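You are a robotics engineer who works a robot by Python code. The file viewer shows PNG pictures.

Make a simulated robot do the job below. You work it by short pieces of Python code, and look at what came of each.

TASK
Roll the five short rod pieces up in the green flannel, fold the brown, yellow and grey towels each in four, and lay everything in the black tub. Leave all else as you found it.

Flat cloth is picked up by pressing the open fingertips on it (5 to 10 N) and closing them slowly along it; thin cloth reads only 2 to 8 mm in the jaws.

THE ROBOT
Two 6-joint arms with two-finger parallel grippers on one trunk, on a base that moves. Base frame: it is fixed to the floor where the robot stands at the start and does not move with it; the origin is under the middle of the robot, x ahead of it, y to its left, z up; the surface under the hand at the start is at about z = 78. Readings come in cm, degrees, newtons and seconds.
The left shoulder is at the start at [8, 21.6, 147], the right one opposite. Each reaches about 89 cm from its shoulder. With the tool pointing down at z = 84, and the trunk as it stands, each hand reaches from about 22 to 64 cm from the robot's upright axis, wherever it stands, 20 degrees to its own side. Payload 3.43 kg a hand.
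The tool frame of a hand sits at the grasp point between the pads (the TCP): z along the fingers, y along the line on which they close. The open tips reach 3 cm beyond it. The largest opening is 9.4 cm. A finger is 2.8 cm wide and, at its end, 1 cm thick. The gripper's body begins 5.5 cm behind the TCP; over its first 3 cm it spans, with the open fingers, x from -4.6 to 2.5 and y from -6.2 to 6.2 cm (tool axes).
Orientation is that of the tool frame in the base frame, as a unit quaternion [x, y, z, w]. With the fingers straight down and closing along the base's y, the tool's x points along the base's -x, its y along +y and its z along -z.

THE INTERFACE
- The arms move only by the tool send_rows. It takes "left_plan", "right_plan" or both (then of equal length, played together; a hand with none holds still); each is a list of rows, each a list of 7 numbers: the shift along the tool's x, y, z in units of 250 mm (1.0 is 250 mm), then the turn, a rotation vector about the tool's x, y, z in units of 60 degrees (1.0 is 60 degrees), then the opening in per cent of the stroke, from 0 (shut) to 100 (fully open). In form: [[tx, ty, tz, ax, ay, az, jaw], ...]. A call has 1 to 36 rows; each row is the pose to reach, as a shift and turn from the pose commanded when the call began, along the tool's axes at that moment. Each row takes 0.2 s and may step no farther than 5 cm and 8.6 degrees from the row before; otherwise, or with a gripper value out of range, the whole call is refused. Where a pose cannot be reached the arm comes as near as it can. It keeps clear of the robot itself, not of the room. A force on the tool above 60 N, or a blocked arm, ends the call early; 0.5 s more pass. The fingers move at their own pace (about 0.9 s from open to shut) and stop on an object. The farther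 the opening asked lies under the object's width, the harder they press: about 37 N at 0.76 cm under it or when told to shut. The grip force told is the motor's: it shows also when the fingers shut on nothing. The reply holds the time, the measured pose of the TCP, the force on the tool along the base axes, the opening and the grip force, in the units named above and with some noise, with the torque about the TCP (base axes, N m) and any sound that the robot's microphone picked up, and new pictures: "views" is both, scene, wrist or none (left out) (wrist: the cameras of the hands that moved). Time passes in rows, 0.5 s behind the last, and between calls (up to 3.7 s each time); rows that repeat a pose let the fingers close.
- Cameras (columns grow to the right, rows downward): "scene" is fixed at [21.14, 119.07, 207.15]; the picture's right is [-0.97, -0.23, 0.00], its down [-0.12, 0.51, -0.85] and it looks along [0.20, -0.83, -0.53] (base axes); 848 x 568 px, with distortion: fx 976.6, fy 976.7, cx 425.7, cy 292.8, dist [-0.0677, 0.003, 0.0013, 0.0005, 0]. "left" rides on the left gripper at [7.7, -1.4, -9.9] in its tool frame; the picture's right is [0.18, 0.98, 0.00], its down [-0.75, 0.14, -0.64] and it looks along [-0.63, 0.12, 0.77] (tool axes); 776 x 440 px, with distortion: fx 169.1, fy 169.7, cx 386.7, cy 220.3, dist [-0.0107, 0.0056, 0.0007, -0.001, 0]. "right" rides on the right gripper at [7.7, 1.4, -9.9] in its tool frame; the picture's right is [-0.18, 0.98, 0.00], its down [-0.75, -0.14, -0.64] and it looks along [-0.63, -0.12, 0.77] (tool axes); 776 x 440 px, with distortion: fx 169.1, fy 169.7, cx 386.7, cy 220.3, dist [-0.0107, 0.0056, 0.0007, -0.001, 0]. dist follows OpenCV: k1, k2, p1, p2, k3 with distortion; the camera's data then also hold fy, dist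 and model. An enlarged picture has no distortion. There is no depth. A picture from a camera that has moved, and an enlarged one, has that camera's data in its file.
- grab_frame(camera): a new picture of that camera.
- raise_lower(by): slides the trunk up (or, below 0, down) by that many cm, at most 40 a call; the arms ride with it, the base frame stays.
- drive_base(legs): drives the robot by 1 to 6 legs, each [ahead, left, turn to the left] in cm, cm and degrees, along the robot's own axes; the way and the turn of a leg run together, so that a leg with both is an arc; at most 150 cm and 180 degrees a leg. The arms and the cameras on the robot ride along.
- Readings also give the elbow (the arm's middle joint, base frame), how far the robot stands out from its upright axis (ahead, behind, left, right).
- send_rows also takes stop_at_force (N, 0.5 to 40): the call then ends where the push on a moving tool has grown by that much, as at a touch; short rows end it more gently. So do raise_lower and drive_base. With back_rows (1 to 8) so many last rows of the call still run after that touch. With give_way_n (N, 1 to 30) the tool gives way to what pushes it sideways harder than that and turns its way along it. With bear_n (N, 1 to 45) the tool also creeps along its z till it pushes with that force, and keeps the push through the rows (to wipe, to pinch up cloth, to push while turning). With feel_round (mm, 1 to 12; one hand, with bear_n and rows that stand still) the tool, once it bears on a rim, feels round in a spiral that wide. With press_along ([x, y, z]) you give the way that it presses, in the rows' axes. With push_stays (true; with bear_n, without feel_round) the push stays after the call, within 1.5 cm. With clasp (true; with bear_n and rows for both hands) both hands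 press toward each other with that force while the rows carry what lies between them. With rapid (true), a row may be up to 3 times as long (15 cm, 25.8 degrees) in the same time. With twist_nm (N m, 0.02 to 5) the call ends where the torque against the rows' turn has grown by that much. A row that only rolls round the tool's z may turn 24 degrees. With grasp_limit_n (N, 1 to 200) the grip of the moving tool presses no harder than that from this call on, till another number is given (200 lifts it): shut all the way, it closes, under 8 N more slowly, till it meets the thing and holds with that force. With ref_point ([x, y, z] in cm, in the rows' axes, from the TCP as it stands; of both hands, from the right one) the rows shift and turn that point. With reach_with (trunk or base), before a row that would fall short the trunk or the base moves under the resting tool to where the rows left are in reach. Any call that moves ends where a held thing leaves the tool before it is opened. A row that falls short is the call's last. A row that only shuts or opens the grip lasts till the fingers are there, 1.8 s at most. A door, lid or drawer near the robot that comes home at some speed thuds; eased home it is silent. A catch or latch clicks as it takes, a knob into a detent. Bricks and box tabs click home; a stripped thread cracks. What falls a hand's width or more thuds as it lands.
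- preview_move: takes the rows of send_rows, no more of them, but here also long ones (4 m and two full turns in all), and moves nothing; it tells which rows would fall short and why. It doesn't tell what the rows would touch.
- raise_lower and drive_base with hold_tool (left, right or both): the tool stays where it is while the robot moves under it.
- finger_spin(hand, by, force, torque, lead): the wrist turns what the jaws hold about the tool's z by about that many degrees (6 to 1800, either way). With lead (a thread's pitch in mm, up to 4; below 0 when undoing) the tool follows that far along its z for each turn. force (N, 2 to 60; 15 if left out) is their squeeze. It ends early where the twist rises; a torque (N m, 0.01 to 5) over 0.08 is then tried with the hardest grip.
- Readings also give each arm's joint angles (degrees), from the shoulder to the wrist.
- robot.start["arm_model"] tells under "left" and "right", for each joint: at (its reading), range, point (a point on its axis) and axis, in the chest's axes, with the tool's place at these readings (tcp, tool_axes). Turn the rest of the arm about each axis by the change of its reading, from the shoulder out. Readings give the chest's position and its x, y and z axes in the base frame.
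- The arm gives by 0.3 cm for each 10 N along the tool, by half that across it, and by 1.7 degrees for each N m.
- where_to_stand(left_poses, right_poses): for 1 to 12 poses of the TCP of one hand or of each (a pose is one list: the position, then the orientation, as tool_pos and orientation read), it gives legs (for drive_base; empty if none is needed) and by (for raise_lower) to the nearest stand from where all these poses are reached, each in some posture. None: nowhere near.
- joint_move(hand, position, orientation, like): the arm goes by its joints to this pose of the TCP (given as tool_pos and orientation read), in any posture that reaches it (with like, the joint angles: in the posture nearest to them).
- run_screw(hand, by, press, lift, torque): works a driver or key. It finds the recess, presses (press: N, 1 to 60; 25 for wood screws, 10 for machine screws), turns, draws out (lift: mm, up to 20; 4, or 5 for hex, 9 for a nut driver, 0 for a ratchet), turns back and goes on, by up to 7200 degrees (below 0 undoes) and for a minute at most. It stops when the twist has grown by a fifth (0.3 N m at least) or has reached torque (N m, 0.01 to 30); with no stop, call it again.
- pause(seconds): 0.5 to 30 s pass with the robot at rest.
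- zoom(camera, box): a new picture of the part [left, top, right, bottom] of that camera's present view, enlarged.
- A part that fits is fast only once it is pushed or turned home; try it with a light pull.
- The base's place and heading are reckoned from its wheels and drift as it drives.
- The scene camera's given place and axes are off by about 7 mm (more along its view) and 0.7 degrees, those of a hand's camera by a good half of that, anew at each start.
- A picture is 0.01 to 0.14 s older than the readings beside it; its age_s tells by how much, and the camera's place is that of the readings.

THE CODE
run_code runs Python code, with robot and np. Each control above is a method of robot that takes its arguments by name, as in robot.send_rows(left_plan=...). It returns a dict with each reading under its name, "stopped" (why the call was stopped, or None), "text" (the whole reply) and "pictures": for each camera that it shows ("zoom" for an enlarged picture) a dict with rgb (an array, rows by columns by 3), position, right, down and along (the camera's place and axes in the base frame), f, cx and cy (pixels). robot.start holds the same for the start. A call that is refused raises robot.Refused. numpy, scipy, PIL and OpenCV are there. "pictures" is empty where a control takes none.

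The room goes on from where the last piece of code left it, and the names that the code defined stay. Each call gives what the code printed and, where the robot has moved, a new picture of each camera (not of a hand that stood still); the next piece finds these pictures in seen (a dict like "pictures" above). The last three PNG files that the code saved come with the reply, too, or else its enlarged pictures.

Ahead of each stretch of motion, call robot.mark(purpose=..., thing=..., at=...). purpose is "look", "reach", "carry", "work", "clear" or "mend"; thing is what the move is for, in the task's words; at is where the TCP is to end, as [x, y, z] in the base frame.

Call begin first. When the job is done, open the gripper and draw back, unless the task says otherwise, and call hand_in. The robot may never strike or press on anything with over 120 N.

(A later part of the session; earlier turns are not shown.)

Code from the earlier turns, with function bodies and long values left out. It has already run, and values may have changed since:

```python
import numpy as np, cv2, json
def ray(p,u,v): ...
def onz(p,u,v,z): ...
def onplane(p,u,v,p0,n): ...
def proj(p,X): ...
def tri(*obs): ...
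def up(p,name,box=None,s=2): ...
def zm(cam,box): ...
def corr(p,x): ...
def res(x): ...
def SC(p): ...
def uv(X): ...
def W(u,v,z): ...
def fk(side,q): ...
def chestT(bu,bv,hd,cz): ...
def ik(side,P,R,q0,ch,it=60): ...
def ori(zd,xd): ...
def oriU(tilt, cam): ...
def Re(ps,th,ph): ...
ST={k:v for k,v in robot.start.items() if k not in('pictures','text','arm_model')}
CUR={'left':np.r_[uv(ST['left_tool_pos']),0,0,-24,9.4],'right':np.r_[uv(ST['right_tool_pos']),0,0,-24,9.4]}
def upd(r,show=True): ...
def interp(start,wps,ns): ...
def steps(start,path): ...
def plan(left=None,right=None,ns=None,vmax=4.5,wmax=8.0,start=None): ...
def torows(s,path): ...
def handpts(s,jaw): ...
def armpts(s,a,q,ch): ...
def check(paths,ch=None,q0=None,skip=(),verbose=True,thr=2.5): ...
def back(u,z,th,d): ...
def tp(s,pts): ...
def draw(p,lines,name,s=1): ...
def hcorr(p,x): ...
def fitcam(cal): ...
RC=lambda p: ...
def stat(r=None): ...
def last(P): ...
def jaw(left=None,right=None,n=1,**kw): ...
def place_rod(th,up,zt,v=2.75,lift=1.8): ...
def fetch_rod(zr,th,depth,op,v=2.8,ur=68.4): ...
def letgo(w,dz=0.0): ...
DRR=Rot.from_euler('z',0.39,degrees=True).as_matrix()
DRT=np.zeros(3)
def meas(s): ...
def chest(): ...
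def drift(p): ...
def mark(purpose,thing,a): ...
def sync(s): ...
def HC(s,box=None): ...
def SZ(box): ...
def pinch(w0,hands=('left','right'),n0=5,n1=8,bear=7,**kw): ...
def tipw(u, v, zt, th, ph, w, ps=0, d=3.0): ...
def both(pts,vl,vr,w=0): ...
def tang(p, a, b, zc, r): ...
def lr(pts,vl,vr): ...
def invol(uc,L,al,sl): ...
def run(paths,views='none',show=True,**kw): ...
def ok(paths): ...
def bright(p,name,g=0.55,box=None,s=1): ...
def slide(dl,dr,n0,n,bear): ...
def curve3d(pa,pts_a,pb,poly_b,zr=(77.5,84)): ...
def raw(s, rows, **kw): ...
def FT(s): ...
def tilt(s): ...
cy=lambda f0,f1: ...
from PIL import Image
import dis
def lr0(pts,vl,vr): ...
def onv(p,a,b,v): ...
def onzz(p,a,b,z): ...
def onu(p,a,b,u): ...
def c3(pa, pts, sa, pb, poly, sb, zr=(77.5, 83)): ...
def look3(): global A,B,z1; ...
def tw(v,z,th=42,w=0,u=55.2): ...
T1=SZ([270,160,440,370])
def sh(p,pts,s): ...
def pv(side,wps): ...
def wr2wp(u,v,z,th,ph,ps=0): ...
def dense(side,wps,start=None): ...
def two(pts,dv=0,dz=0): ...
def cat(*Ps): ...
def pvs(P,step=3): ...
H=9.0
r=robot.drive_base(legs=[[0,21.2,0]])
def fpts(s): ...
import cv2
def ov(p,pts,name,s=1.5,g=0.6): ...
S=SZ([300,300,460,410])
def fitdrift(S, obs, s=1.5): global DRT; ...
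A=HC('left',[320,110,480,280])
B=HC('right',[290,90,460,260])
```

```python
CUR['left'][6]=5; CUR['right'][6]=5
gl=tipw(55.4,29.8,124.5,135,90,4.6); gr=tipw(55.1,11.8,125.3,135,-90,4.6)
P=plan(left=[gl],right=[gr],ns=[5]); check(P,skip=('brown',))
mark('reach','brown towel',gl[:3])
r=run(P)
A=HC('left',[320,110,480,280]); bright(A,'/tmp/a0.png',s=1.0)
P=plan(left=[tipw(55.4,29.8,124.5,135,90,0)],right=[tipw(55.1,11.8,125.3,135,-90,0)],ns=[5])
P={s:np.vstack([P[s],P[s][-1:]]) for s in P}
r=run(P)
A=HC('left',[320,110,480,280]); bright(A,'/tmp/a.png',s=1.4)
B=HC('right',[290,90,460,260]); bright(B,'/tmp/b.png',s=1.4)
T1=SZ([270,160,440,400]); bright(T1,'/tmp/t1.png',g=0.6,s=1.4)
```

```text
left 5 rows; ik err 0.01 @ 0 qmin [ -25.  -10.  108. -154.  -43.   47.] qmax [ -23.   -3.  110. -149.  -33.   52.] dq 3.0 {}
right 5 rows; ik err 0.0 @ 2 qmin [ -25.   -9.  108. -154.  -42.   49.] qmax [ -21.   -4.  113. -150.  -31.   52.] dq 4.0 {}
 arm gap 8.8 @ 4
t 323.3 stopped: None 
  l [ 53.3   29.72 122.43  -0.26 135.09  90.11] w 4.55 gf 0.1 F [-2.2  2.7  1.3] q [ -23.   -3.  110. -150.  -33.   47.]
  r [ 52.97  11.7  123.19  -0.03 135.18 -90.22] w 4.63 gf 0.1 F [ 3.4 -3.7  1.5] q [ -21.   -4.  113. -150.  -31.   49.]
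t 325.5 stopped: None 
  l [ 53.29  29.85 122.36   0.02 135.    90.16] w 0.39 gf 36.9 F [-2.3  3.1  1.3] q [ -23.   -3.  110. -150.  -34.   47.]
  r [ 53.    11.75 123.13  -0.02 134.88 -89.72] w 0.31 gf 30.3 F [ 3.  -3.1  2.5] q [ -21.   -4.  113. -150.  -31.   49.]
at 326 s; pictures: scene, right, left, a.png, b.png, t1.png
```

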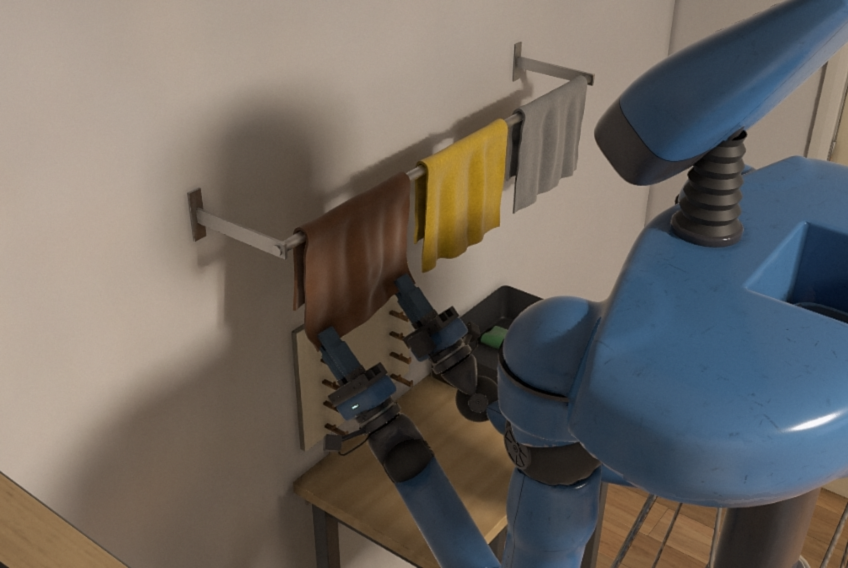

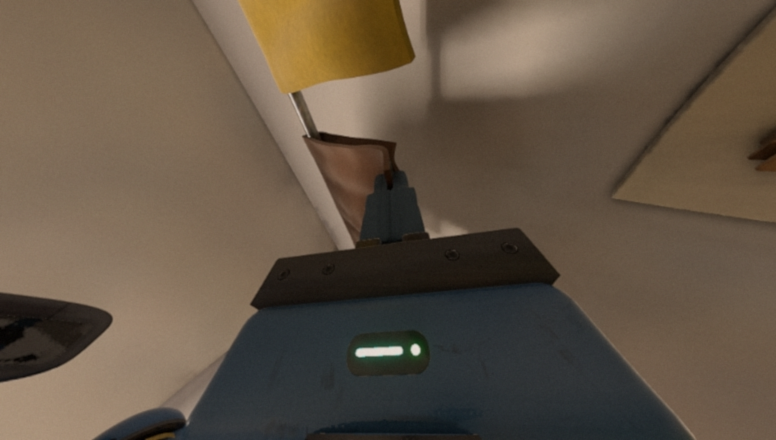

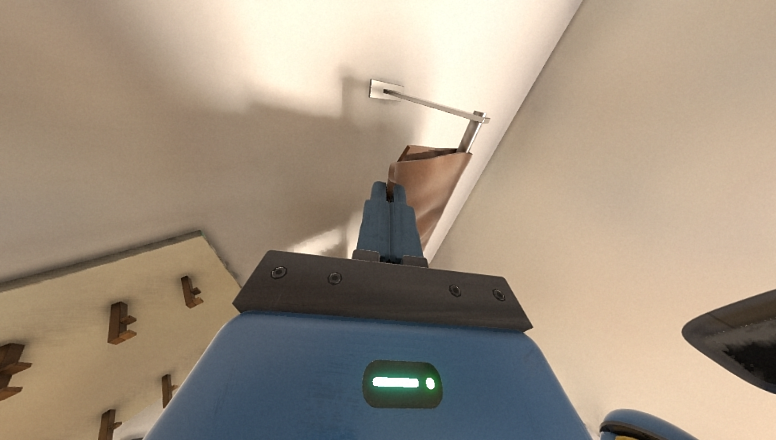

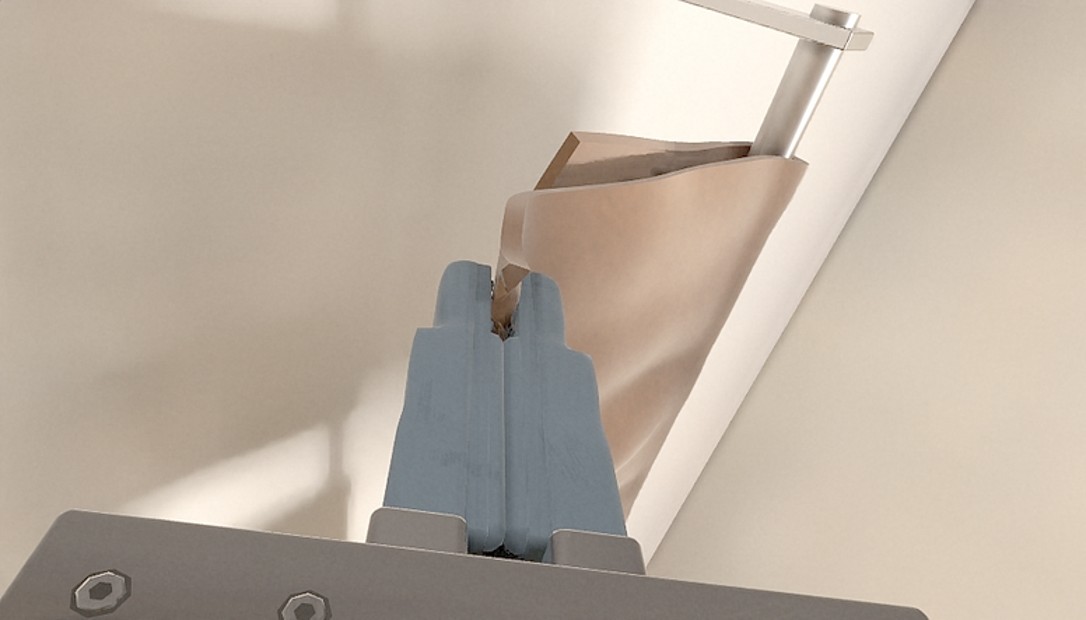

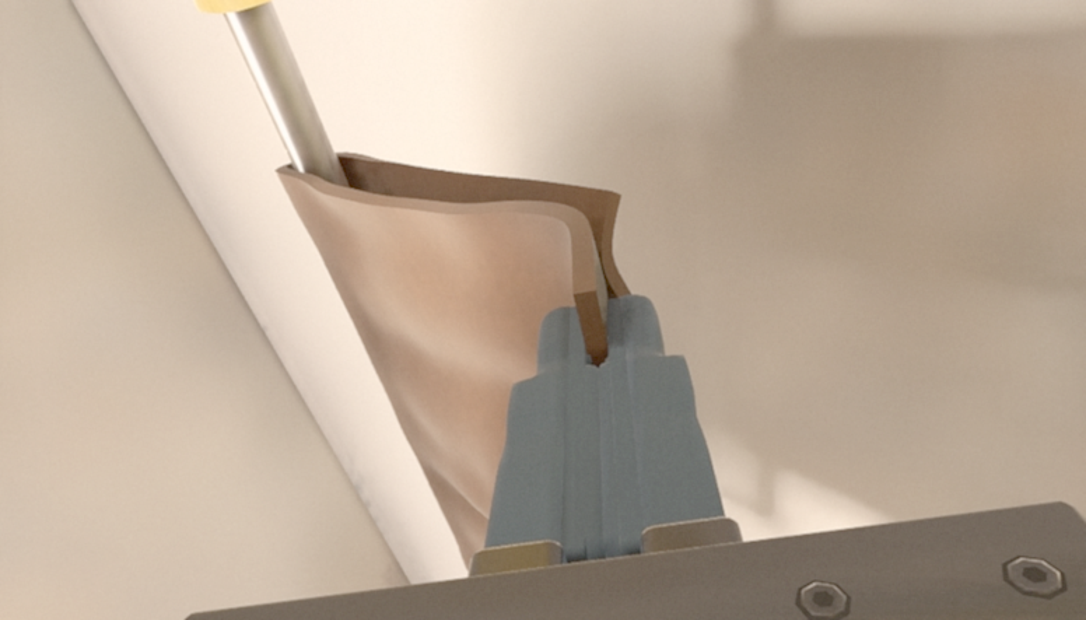

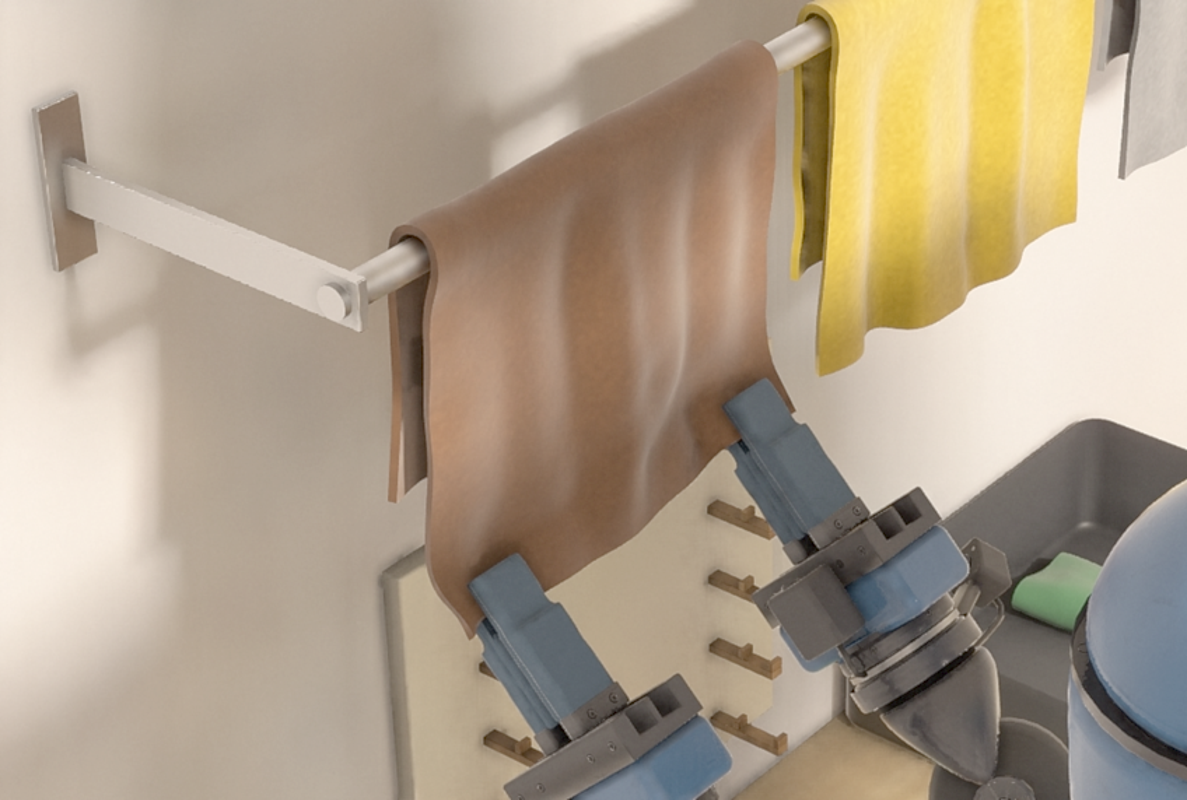

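```python
D=two([(51,20.8,122,126,0,H),(47,20.8,118,110,0,H),(44.3,20.8,114,92,0,H)])
P=plan(**D,ns=[3,3,4]); check(P,skip=('brown',)); print(ok(P))
mark('carry','brown towel',D['left'][-1][:3])
r=run(P,stop_at_force=None) if False else run(P)
A=HC('left'); bright(A,'/tmp/a.png',s=1.4)
B=HC('right'); bright(B,'/tmp/b.png',s=1.4)
T1=SZ([250,200,520,560]); bright(T1,'/tmp/t1.png',g=0.6,s=1.6)
```

```text
left 10 rows; ik err 0.0 @ 7 qmin [ -46.  -25.  112. -147.  -50.  -30.] qmax [-24.  -4. 139. -71. -31.  44.] dq 12.0 {}
right 10 rows; ik err 0.0 @ 7 qmin [ -43.  -27.  114. -148.  -47.  -31.] qmax [-22.  -5. 140. -69. -29.  46.] dq 13.0 {}
 arm gap 8.8 @ 5
True
t 328.3 stopped: None 
  l [ 41.28  29.7  113.89   0.02  91.67  89.89] w 0.31 gf 36.8 F [-2.4  1.1  1.3] q [-46. -25. 139. -71. -50. -30.]
  r [ 41.33  11.86 113.94  -0.09  91.78 -90.08] w 0.31 gf 29.8 F [ 1.8 -2.9  1.9] q [-43. -27. 140. -69. -47. -31.]
at 330 s; pictures: scene, right, left, a.png, b.png, t1.png
```

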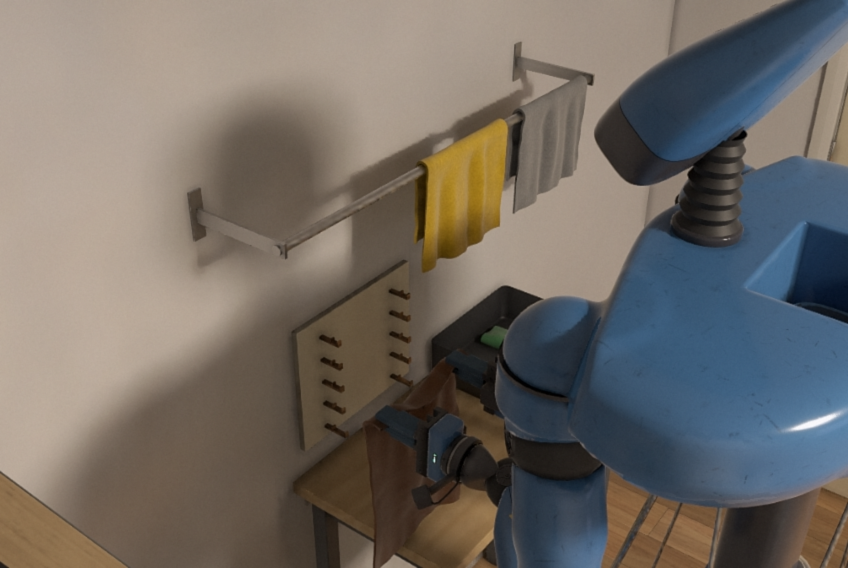

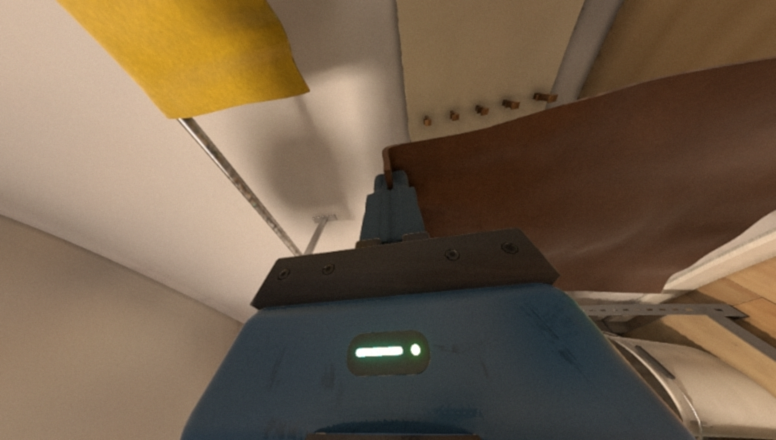

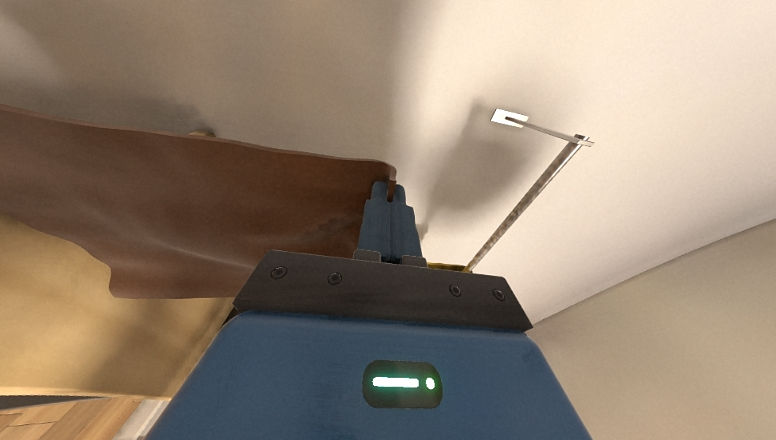

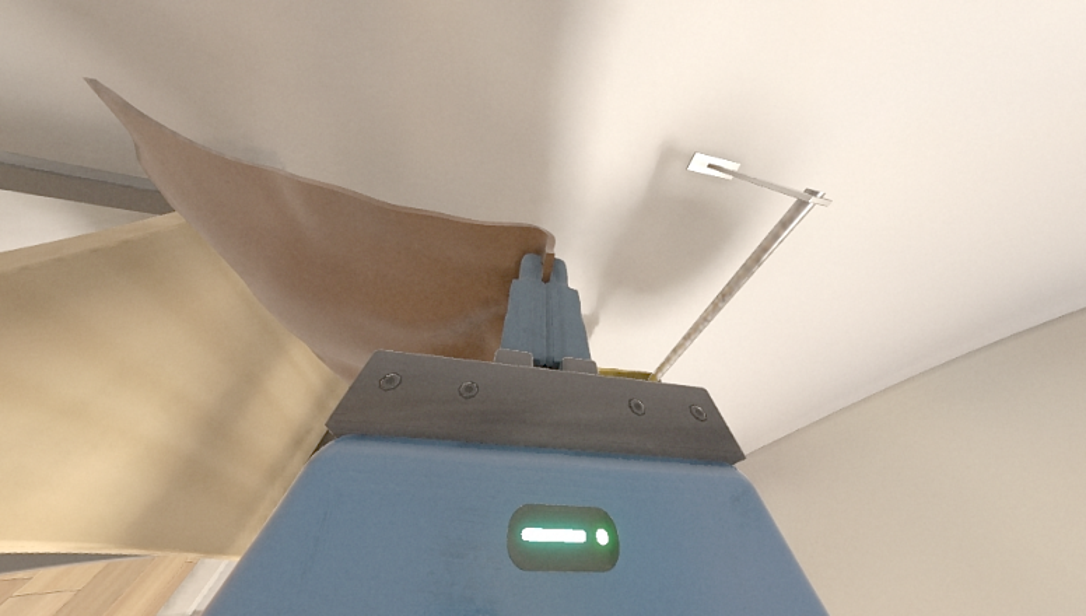

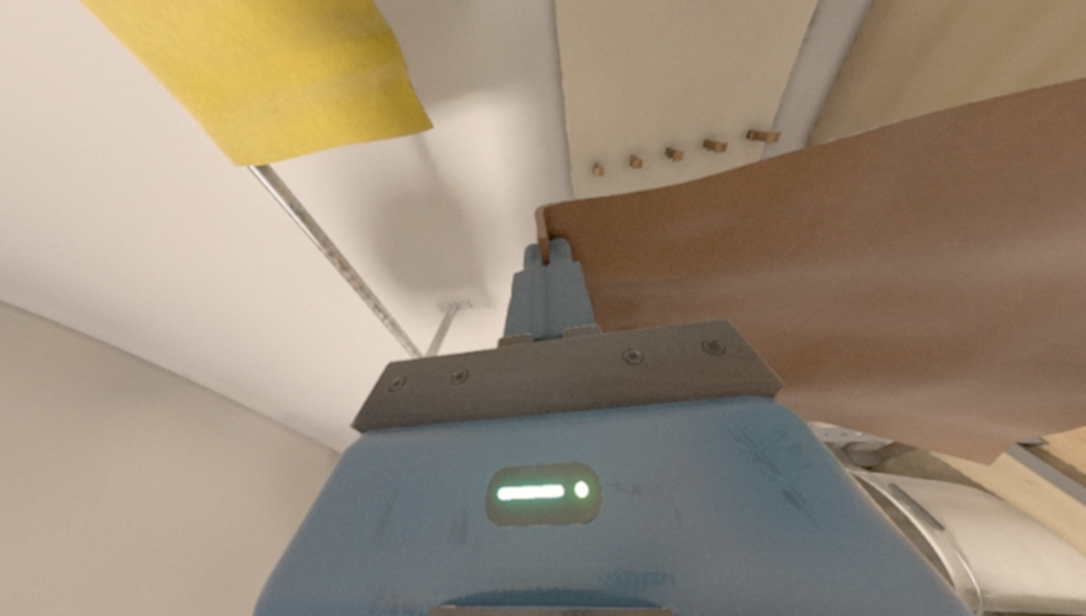

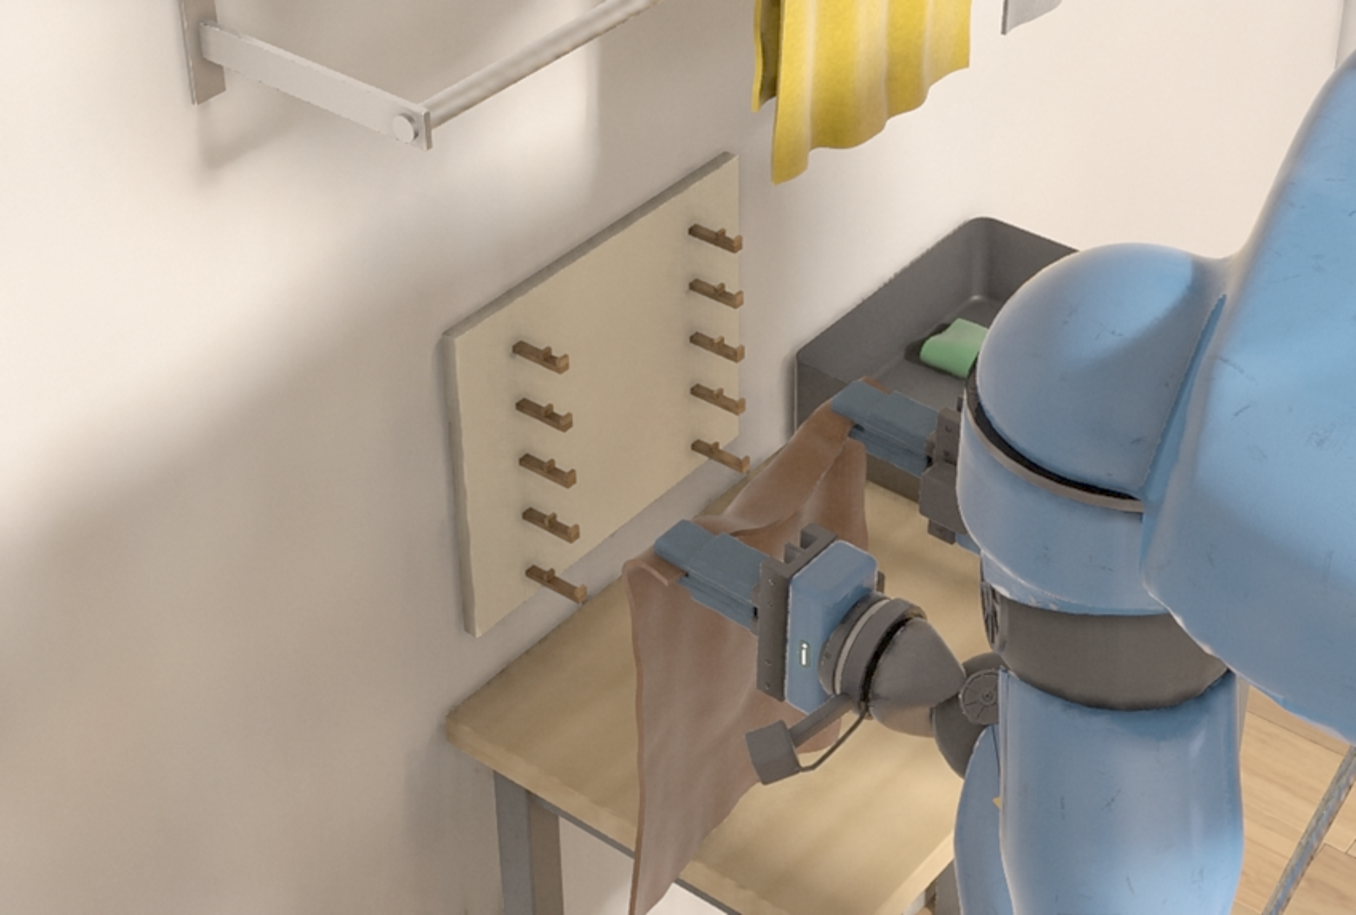

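```python
A=HC('left'); bright(A,'/tmp/a.png',s=1.6)
B=HC('right'); bright(B,'/tmp/b.png',s=1.6)
T1=SZ([320,340,520,568]); bright(T1,'/tmp/t1.png',g=0.6,s=1.6)
```

```text
at 335 s; pictures: a.png, b.png, t1.png
```

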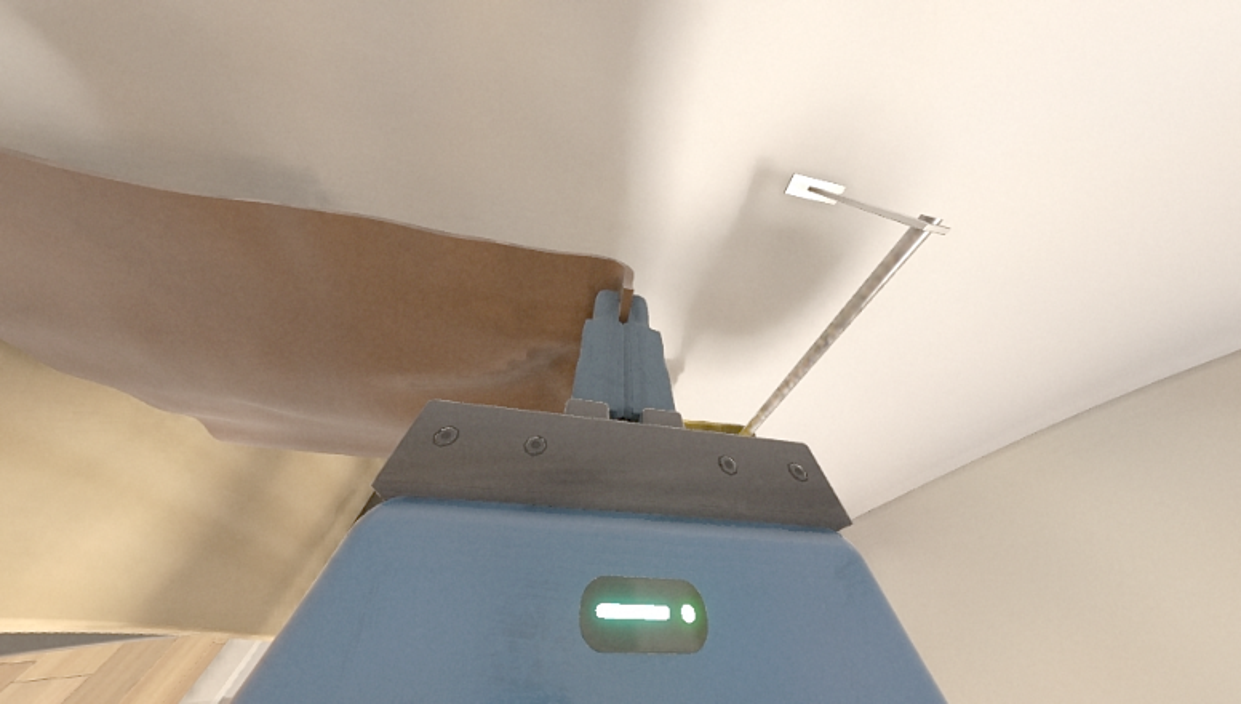

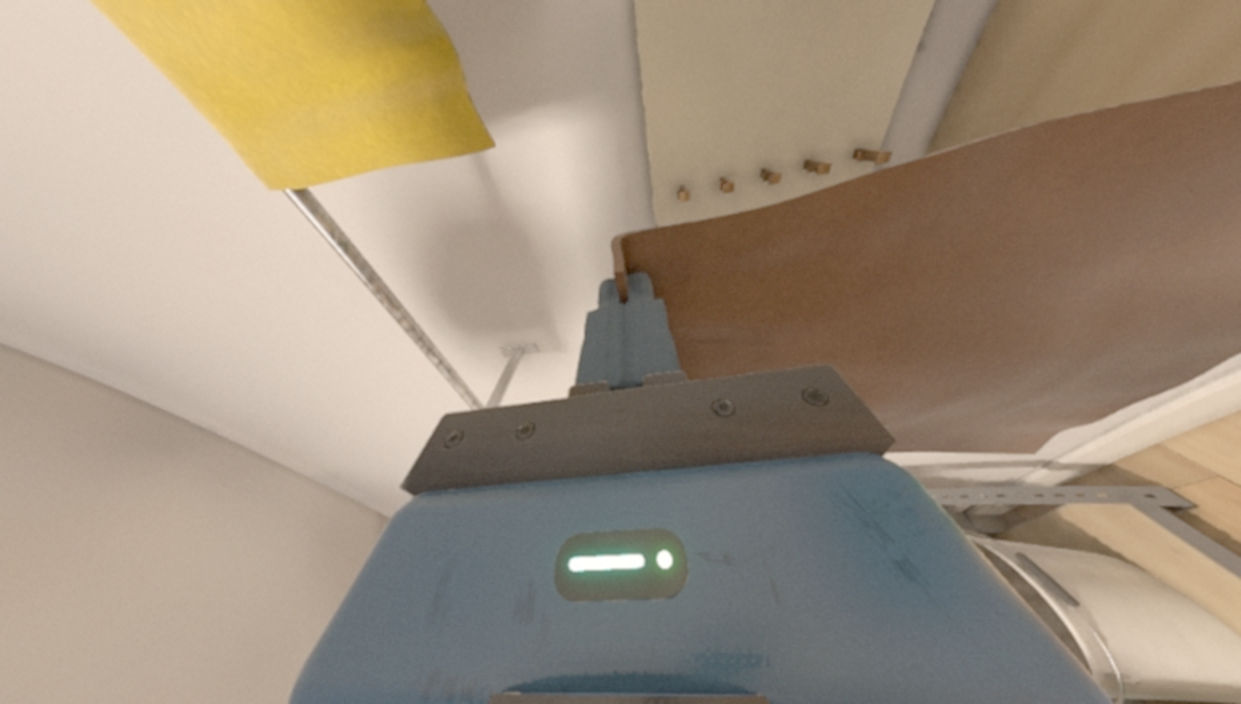

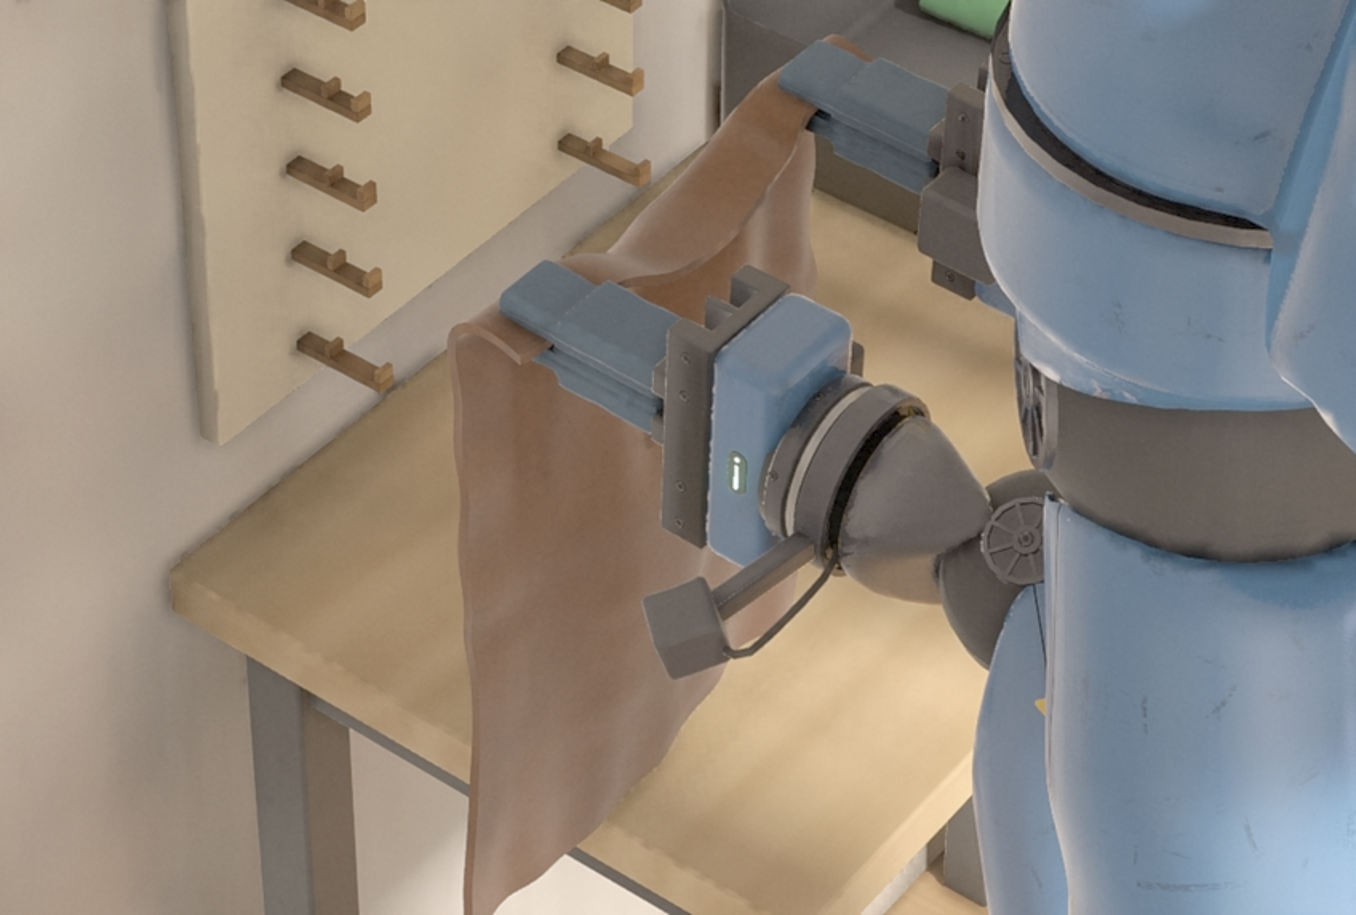

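```python
print('A hem',[np.round(onu(A,a/1.6,b/1.6,45.4),1).tolist() for a,b in [(215,437),(195,417),(110,385),(2,342)]])
print('B hem',[np.round(onu(B,a/1.6,b/1.6,45.4),1).tolist() for a,b in [(1038,452),(1060,430),(1150,400),(1238,358)]])
print('scene hem',[np.round(onu(T1,a/1.6,b/1.6,45.4),1).tolist() for a,b in [(495,912),(570,850),(660,762),(722,680),(795,595)]])
print('left edge',[np.round(onv(T1,a/1.6,b/1.6,32.2),1).tolist() for a,b in [(524,358),(455,335),(463,500),(470,700),(468,900)]])
print('left edge tri',c3(T1,[(455,360),(463,500),(470,700),(468,850)],1.6,A,[(632,275),(610,257),(450,233),(300,207),(150,187),(0,152)],1.6,zr=(78,116)))
```

```text
A hem [[45.4, 11.3, 82.8], [45.4, 14.2, 83.4], [45.4, 17.6, 81.3], [45.4, 21.1, 80.0]]
B hem [[45.4, 34.2, 80.2], [45.4, 30.5, 81.2], [45.4, 26.9, 79.1], [45.4, 22.9, 79.0]]
scene hem [[45.4, 30.7, 81.3], [45.4, 25.7, 80.7], [45.4, 19.3, 80.8], [45.4, 14.8, 82.2], [45.4, 9.3, 83.2]]
left edge [[42.0, 32.2, 114.1], [45.4, 32.2, 113.5], [45.2, 32.2, 105.4], [45.1, 32.2, 94.9], [45.6, 32.2, 83.2]]
left edge tri [(array([ 45.36,  32.24, 112.29]), np.float64(0.1)), (array([ 45.27,  32.13, 105.3 ]), np.float64(0.1)), (array([45.56, 31.72, 94.23]), np.float64(0.1)), (array([50.04, 27.01, 78.81]), np.float64(35.9))]
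at 335 s; pictures: none, as the robot has not moved
```

```python
mark('carry','brown towel',[41.3,3.2,113.9])
r=robot.drive_base(legs=[[0,-26.2,0]]); upd(r)
sync() if sync.__code__.co_argcount==0 else [sync(s) for s in ('left','right')]
CUR['left'][6]=0; CUR['right'][6]=0
print(ST['robot x, y, heading'])
```

```text
t 337.4 stopped: None 
  l [ 41.24   3.58 113.92   0.15  91.75  90.02] w 0.31 gf 36.6 F [-1.7  0.8  0.6] q [-46. -25. 139. -71. -50. -30.]
  r [ 41.26 -14.23 113.93   0.01  91.89 -90.06] w 0.31 gf 30.4 F [ 2.6 -2.6  2. ] q [-43. -27. 140. -69. -47. -31.]
[-2.19, -4.95, -24.4]
at 338 s; pictures: scene, right, left
```

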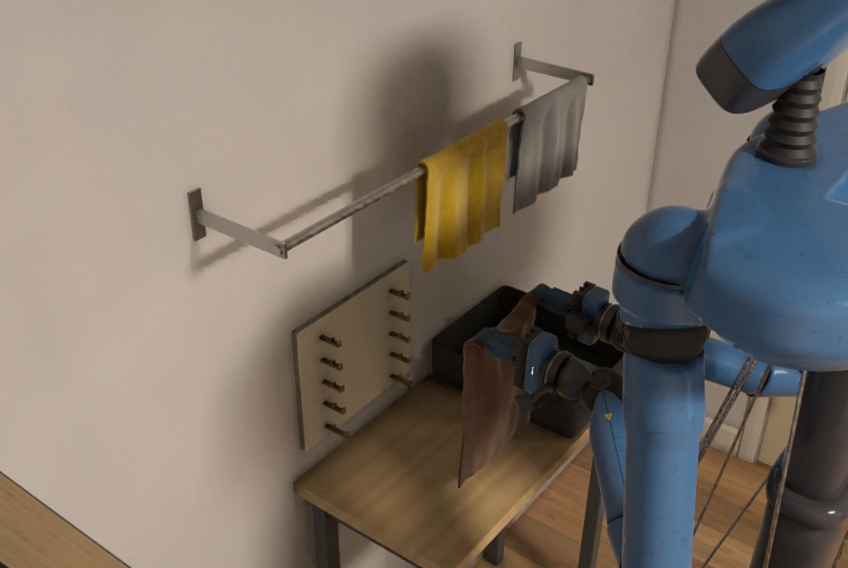

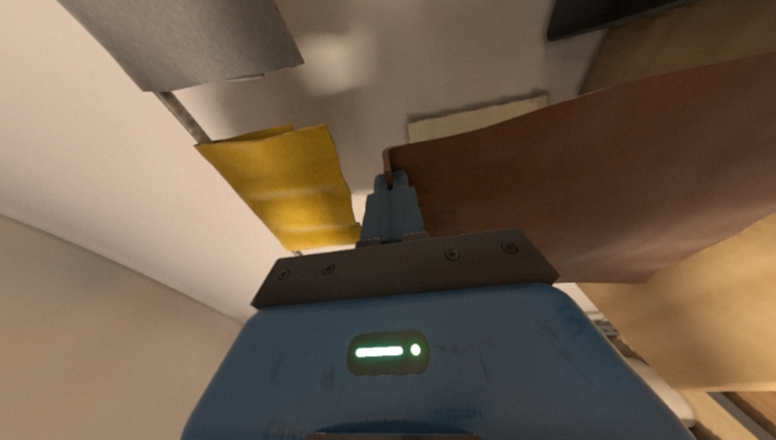

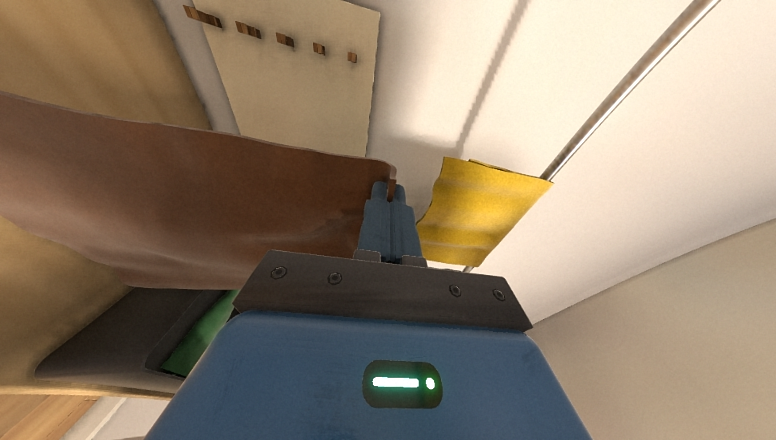

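```python
S=SZ([430,280,560,400]); ov(S,np.vstack([fpts('left'),fpts('right')]),'/tmp/s.png')
T1=SZ([400,290,640,520]); bright(T1,'/tmp/t1.png',g=0.6,s=1.6)
A=HC('left'); bright(A,'/tmp/a.png',s=1.4)
```

```text
at 339 s; pictures: s.png, t1.png, a.png
```

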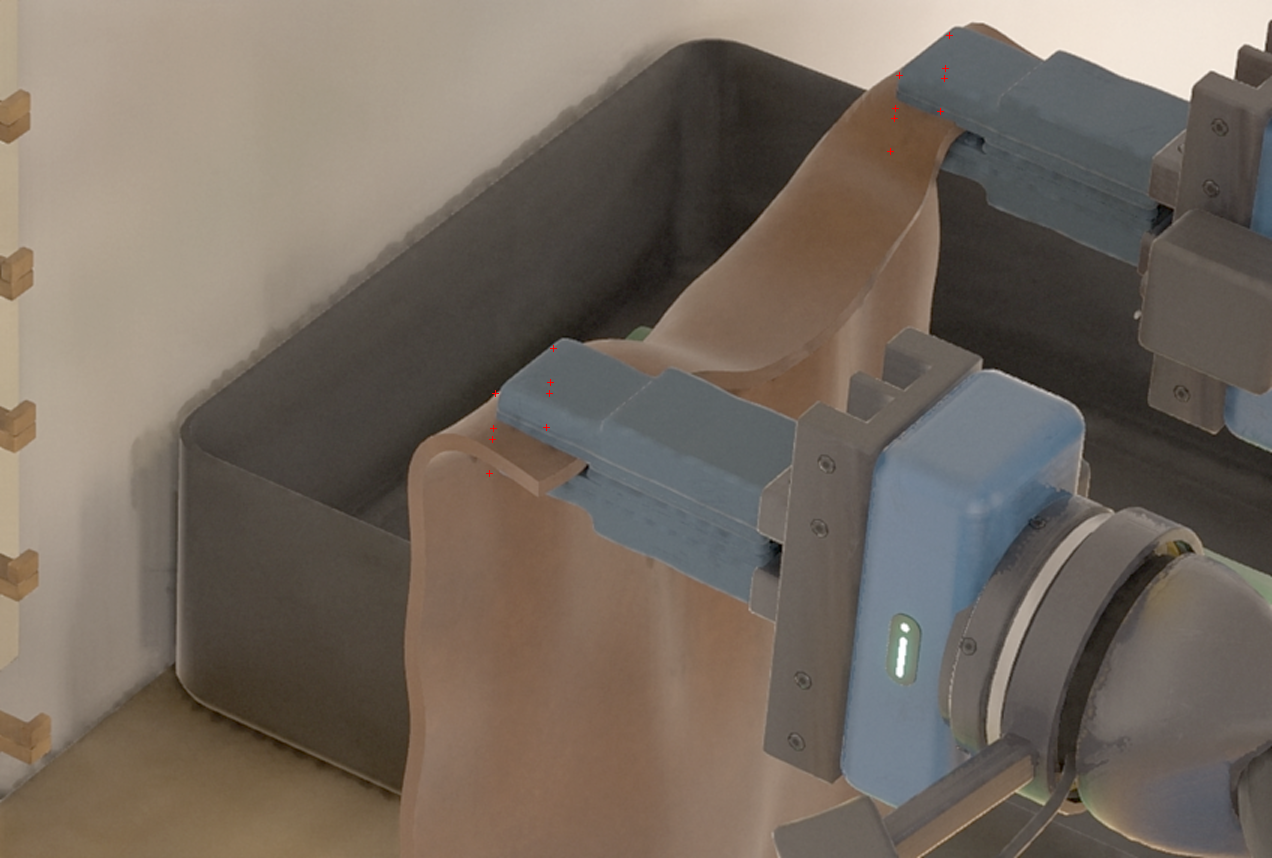

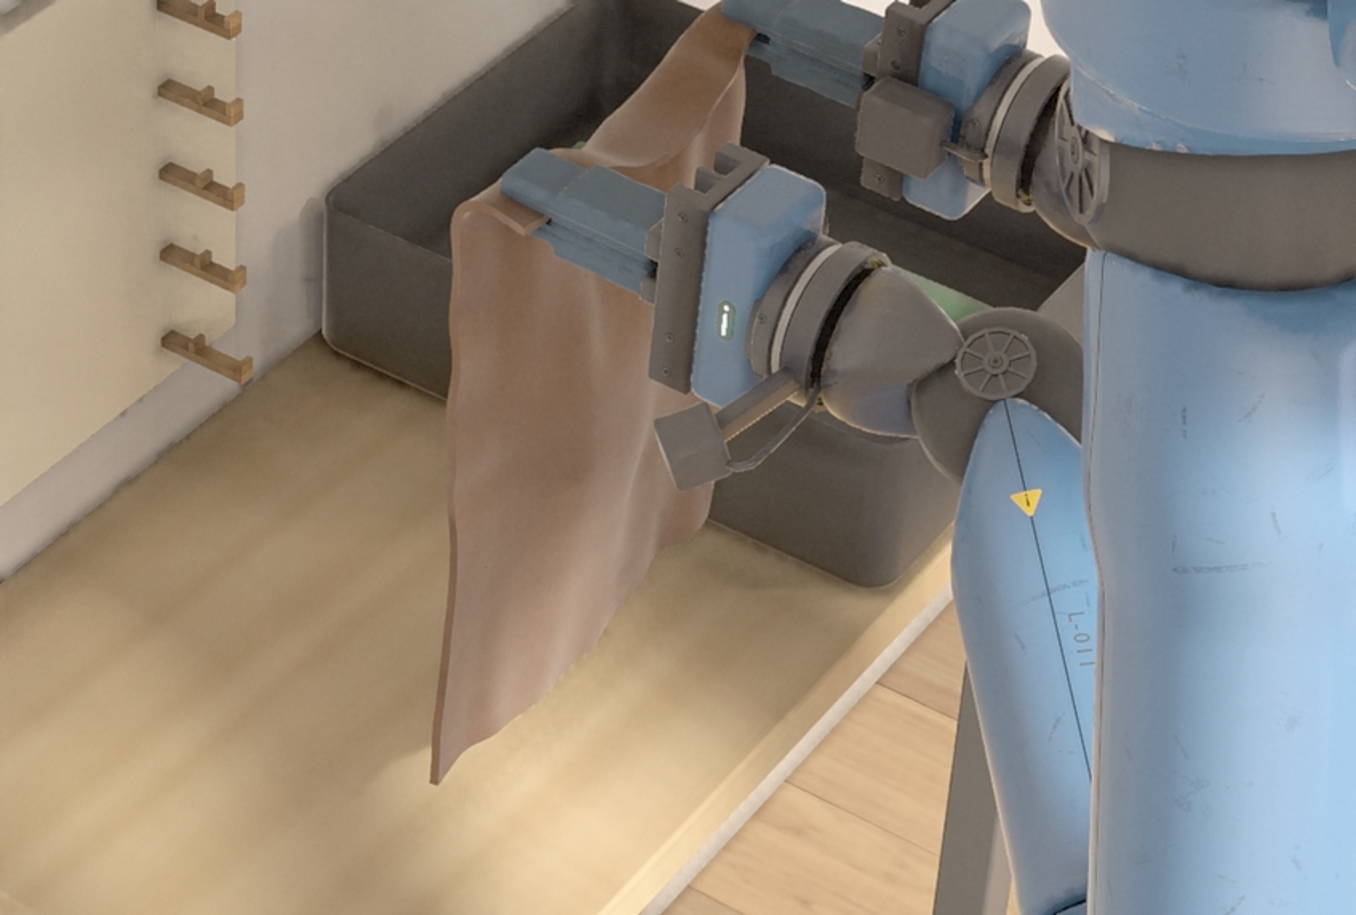

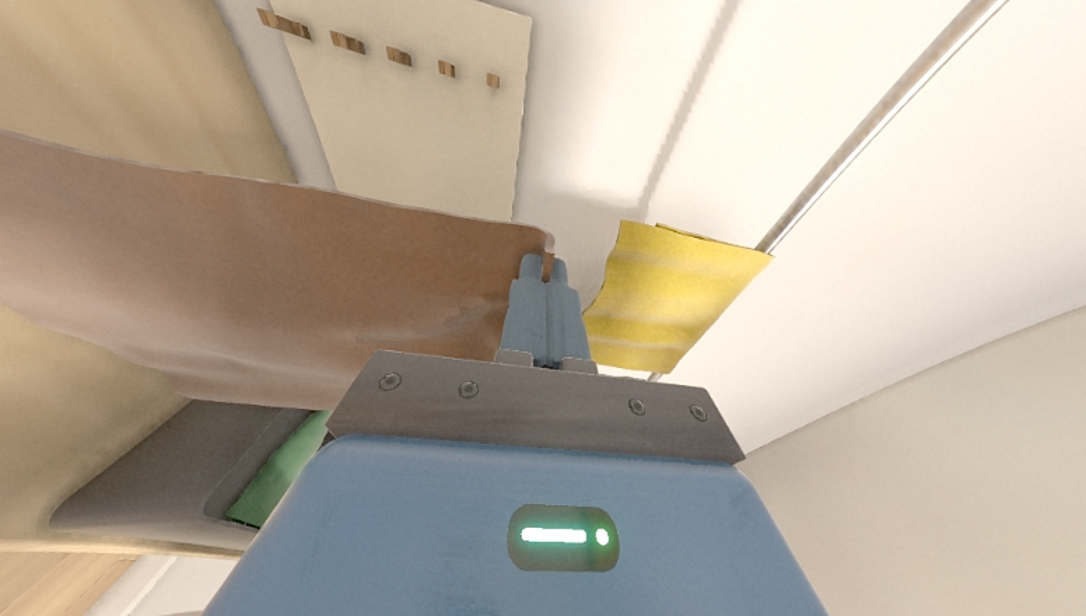

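```python
fitdrift(S,[('left',(7,-6)),('right',(5,-5))])
sync(); CUR['left'][6]=0; CUR['right'][6]=0
T1=SZ([400,290,640,520])
print('hem L',np.round(onv(T1,436/1.6,784/1.6,5.8),1),'hem R',np.round(onv(T1,704/1.6,527/1.6,-17.0),1)); print(CUR)
H=9.13; vc=0.3
D=two([(43.4,vc,112.4,88,0,H),(43.6,vc,111.2,87,0,H),(46.6,vc,109.9,82,0,H),(51,vc,106.5,70,0,H),(56.5,vc,101.2,58,0,H),(61,vc,96.6,48,0,H)])
P=plan(**D,ns=[5,2,3,3,4,4]); check(P); print(ok(P))
```

```text
du,dv [ 0.02 -0.3 ] [array([ 0.01, -0.31]), array([ 0.03, -0.28])]
Traceback (most recent call last):
  File "code138", line 2, in <module>
    sync(); CUR['left'][6]=0; CUR['right'][6]=0
    ~~~~^^
TypeError: sync() missing 1 required positional argument: 's'
at 339 s; pictures: none, as the robot has not moved
```

```python
def sy(wl=None,wr=None):
    for s,w in (('left',wl),('right',wr)):
        sync(s)
        if w is not None: CUR[s][6]=w
sy(0,0)
T1=SZ([400,290,640,520])
print('hem L',np.round(onv(T1,436/1.6,784/1.6,5.8),1),'hem R',np.round(onv(T1,704/1.6,527/1.6,-17.0),1)); print(CUR)
H=9.13; vc=0.3
D=two([(43.4,vc,112.4,88,0,H),(43.6,vc,111.2,87,0,H),(46.6,vc,109.9,82,0,H),(51,vc,106.5,70,0,H),(56.5,vc,101.2,58,0,H),(61,vc,96.6,48,0,H)])
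P=plan(**D,ns=[5,2,3,3,4,4]); check(P); print(ok(P))
```

```text
hem L [45.5  5.8 80.8] hem R [ 45.1 -17.   81.6]
{'left': array([ 41.26,   3.28, 113.92,   0.15,  91.75,  90.02,   0.  ]), 'right': array([ 41.28, -14.53, 113.93,   0.02,  91.89, -90.06,   0.  ])}
left 21 rows; ik err 0.01 @ 20 qmin [-45. -34. 112. -70. -68. -79.] qmax [-11.   3. 144.  -9. -37. -31.] dq 7.0 {}
right 21 rows; ik err 0.01 @ 20 qmin [-56. -26. 105. -72. -70. -64.] qmax [-27.   9. 140. -21. -49. -30.] dq 7.0 {}
 arm gap 8.6 @ 0
True
at 339 s; pictures: scene, 1155_zoom.png
```

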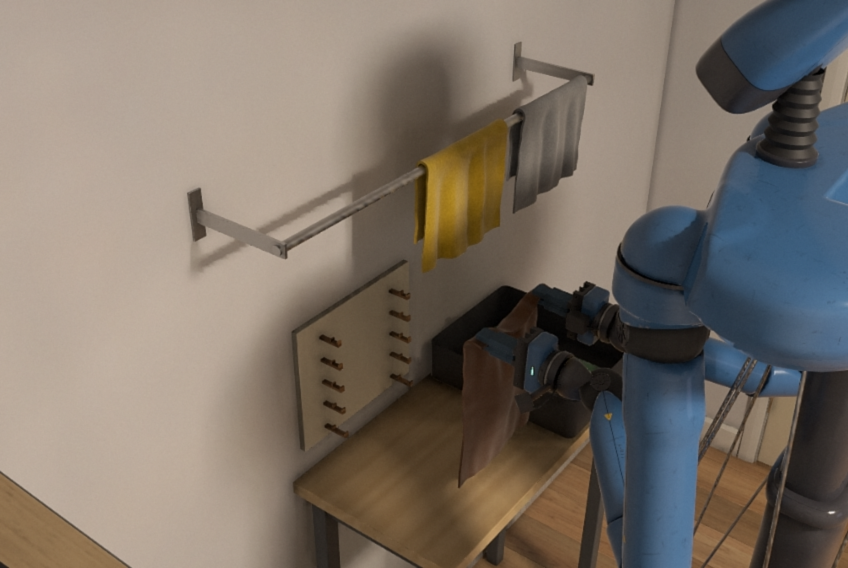

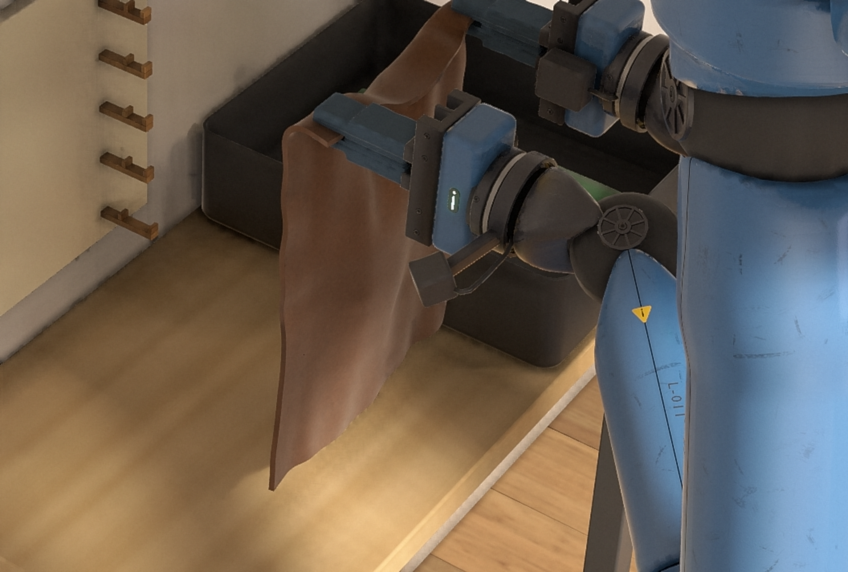

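```python
mark('work','brown towel',D['left'][-1][:3])
r=run(P)
def looks(box=[330,370,580,560],s=1.6):
    global A,B,T1
    A=HC('left'); bright(A,'/tmp/a.png',s=s,g=0.6)
    B=HC('right'); bright(B,'/tmp/b.png',s=s,g=0.6)
    T1=SZ(box); bright(T1,'/tmp/t1.png',g=0.6,s=s)
looks()
```

```text
t 343.8 stopped: None 
  l [58.77  9.46 98.59 -0.19 48.27 90.03] w 0.31 gf 37.4 F [-0.9 -0.1  1.7] q [-11.   3. 112.  -9. -68. -79.]
  r [ 58.76  -8.74  98.62   0.06  48.04 -89.93] w 0.31 gf 29.8 F [ 1.5 -0.9  2.2] q [-27.   9. 105. -20. -70. -64.]
at 344 s; pictures: scene, right, left, a.png, b.png, t1.png
```

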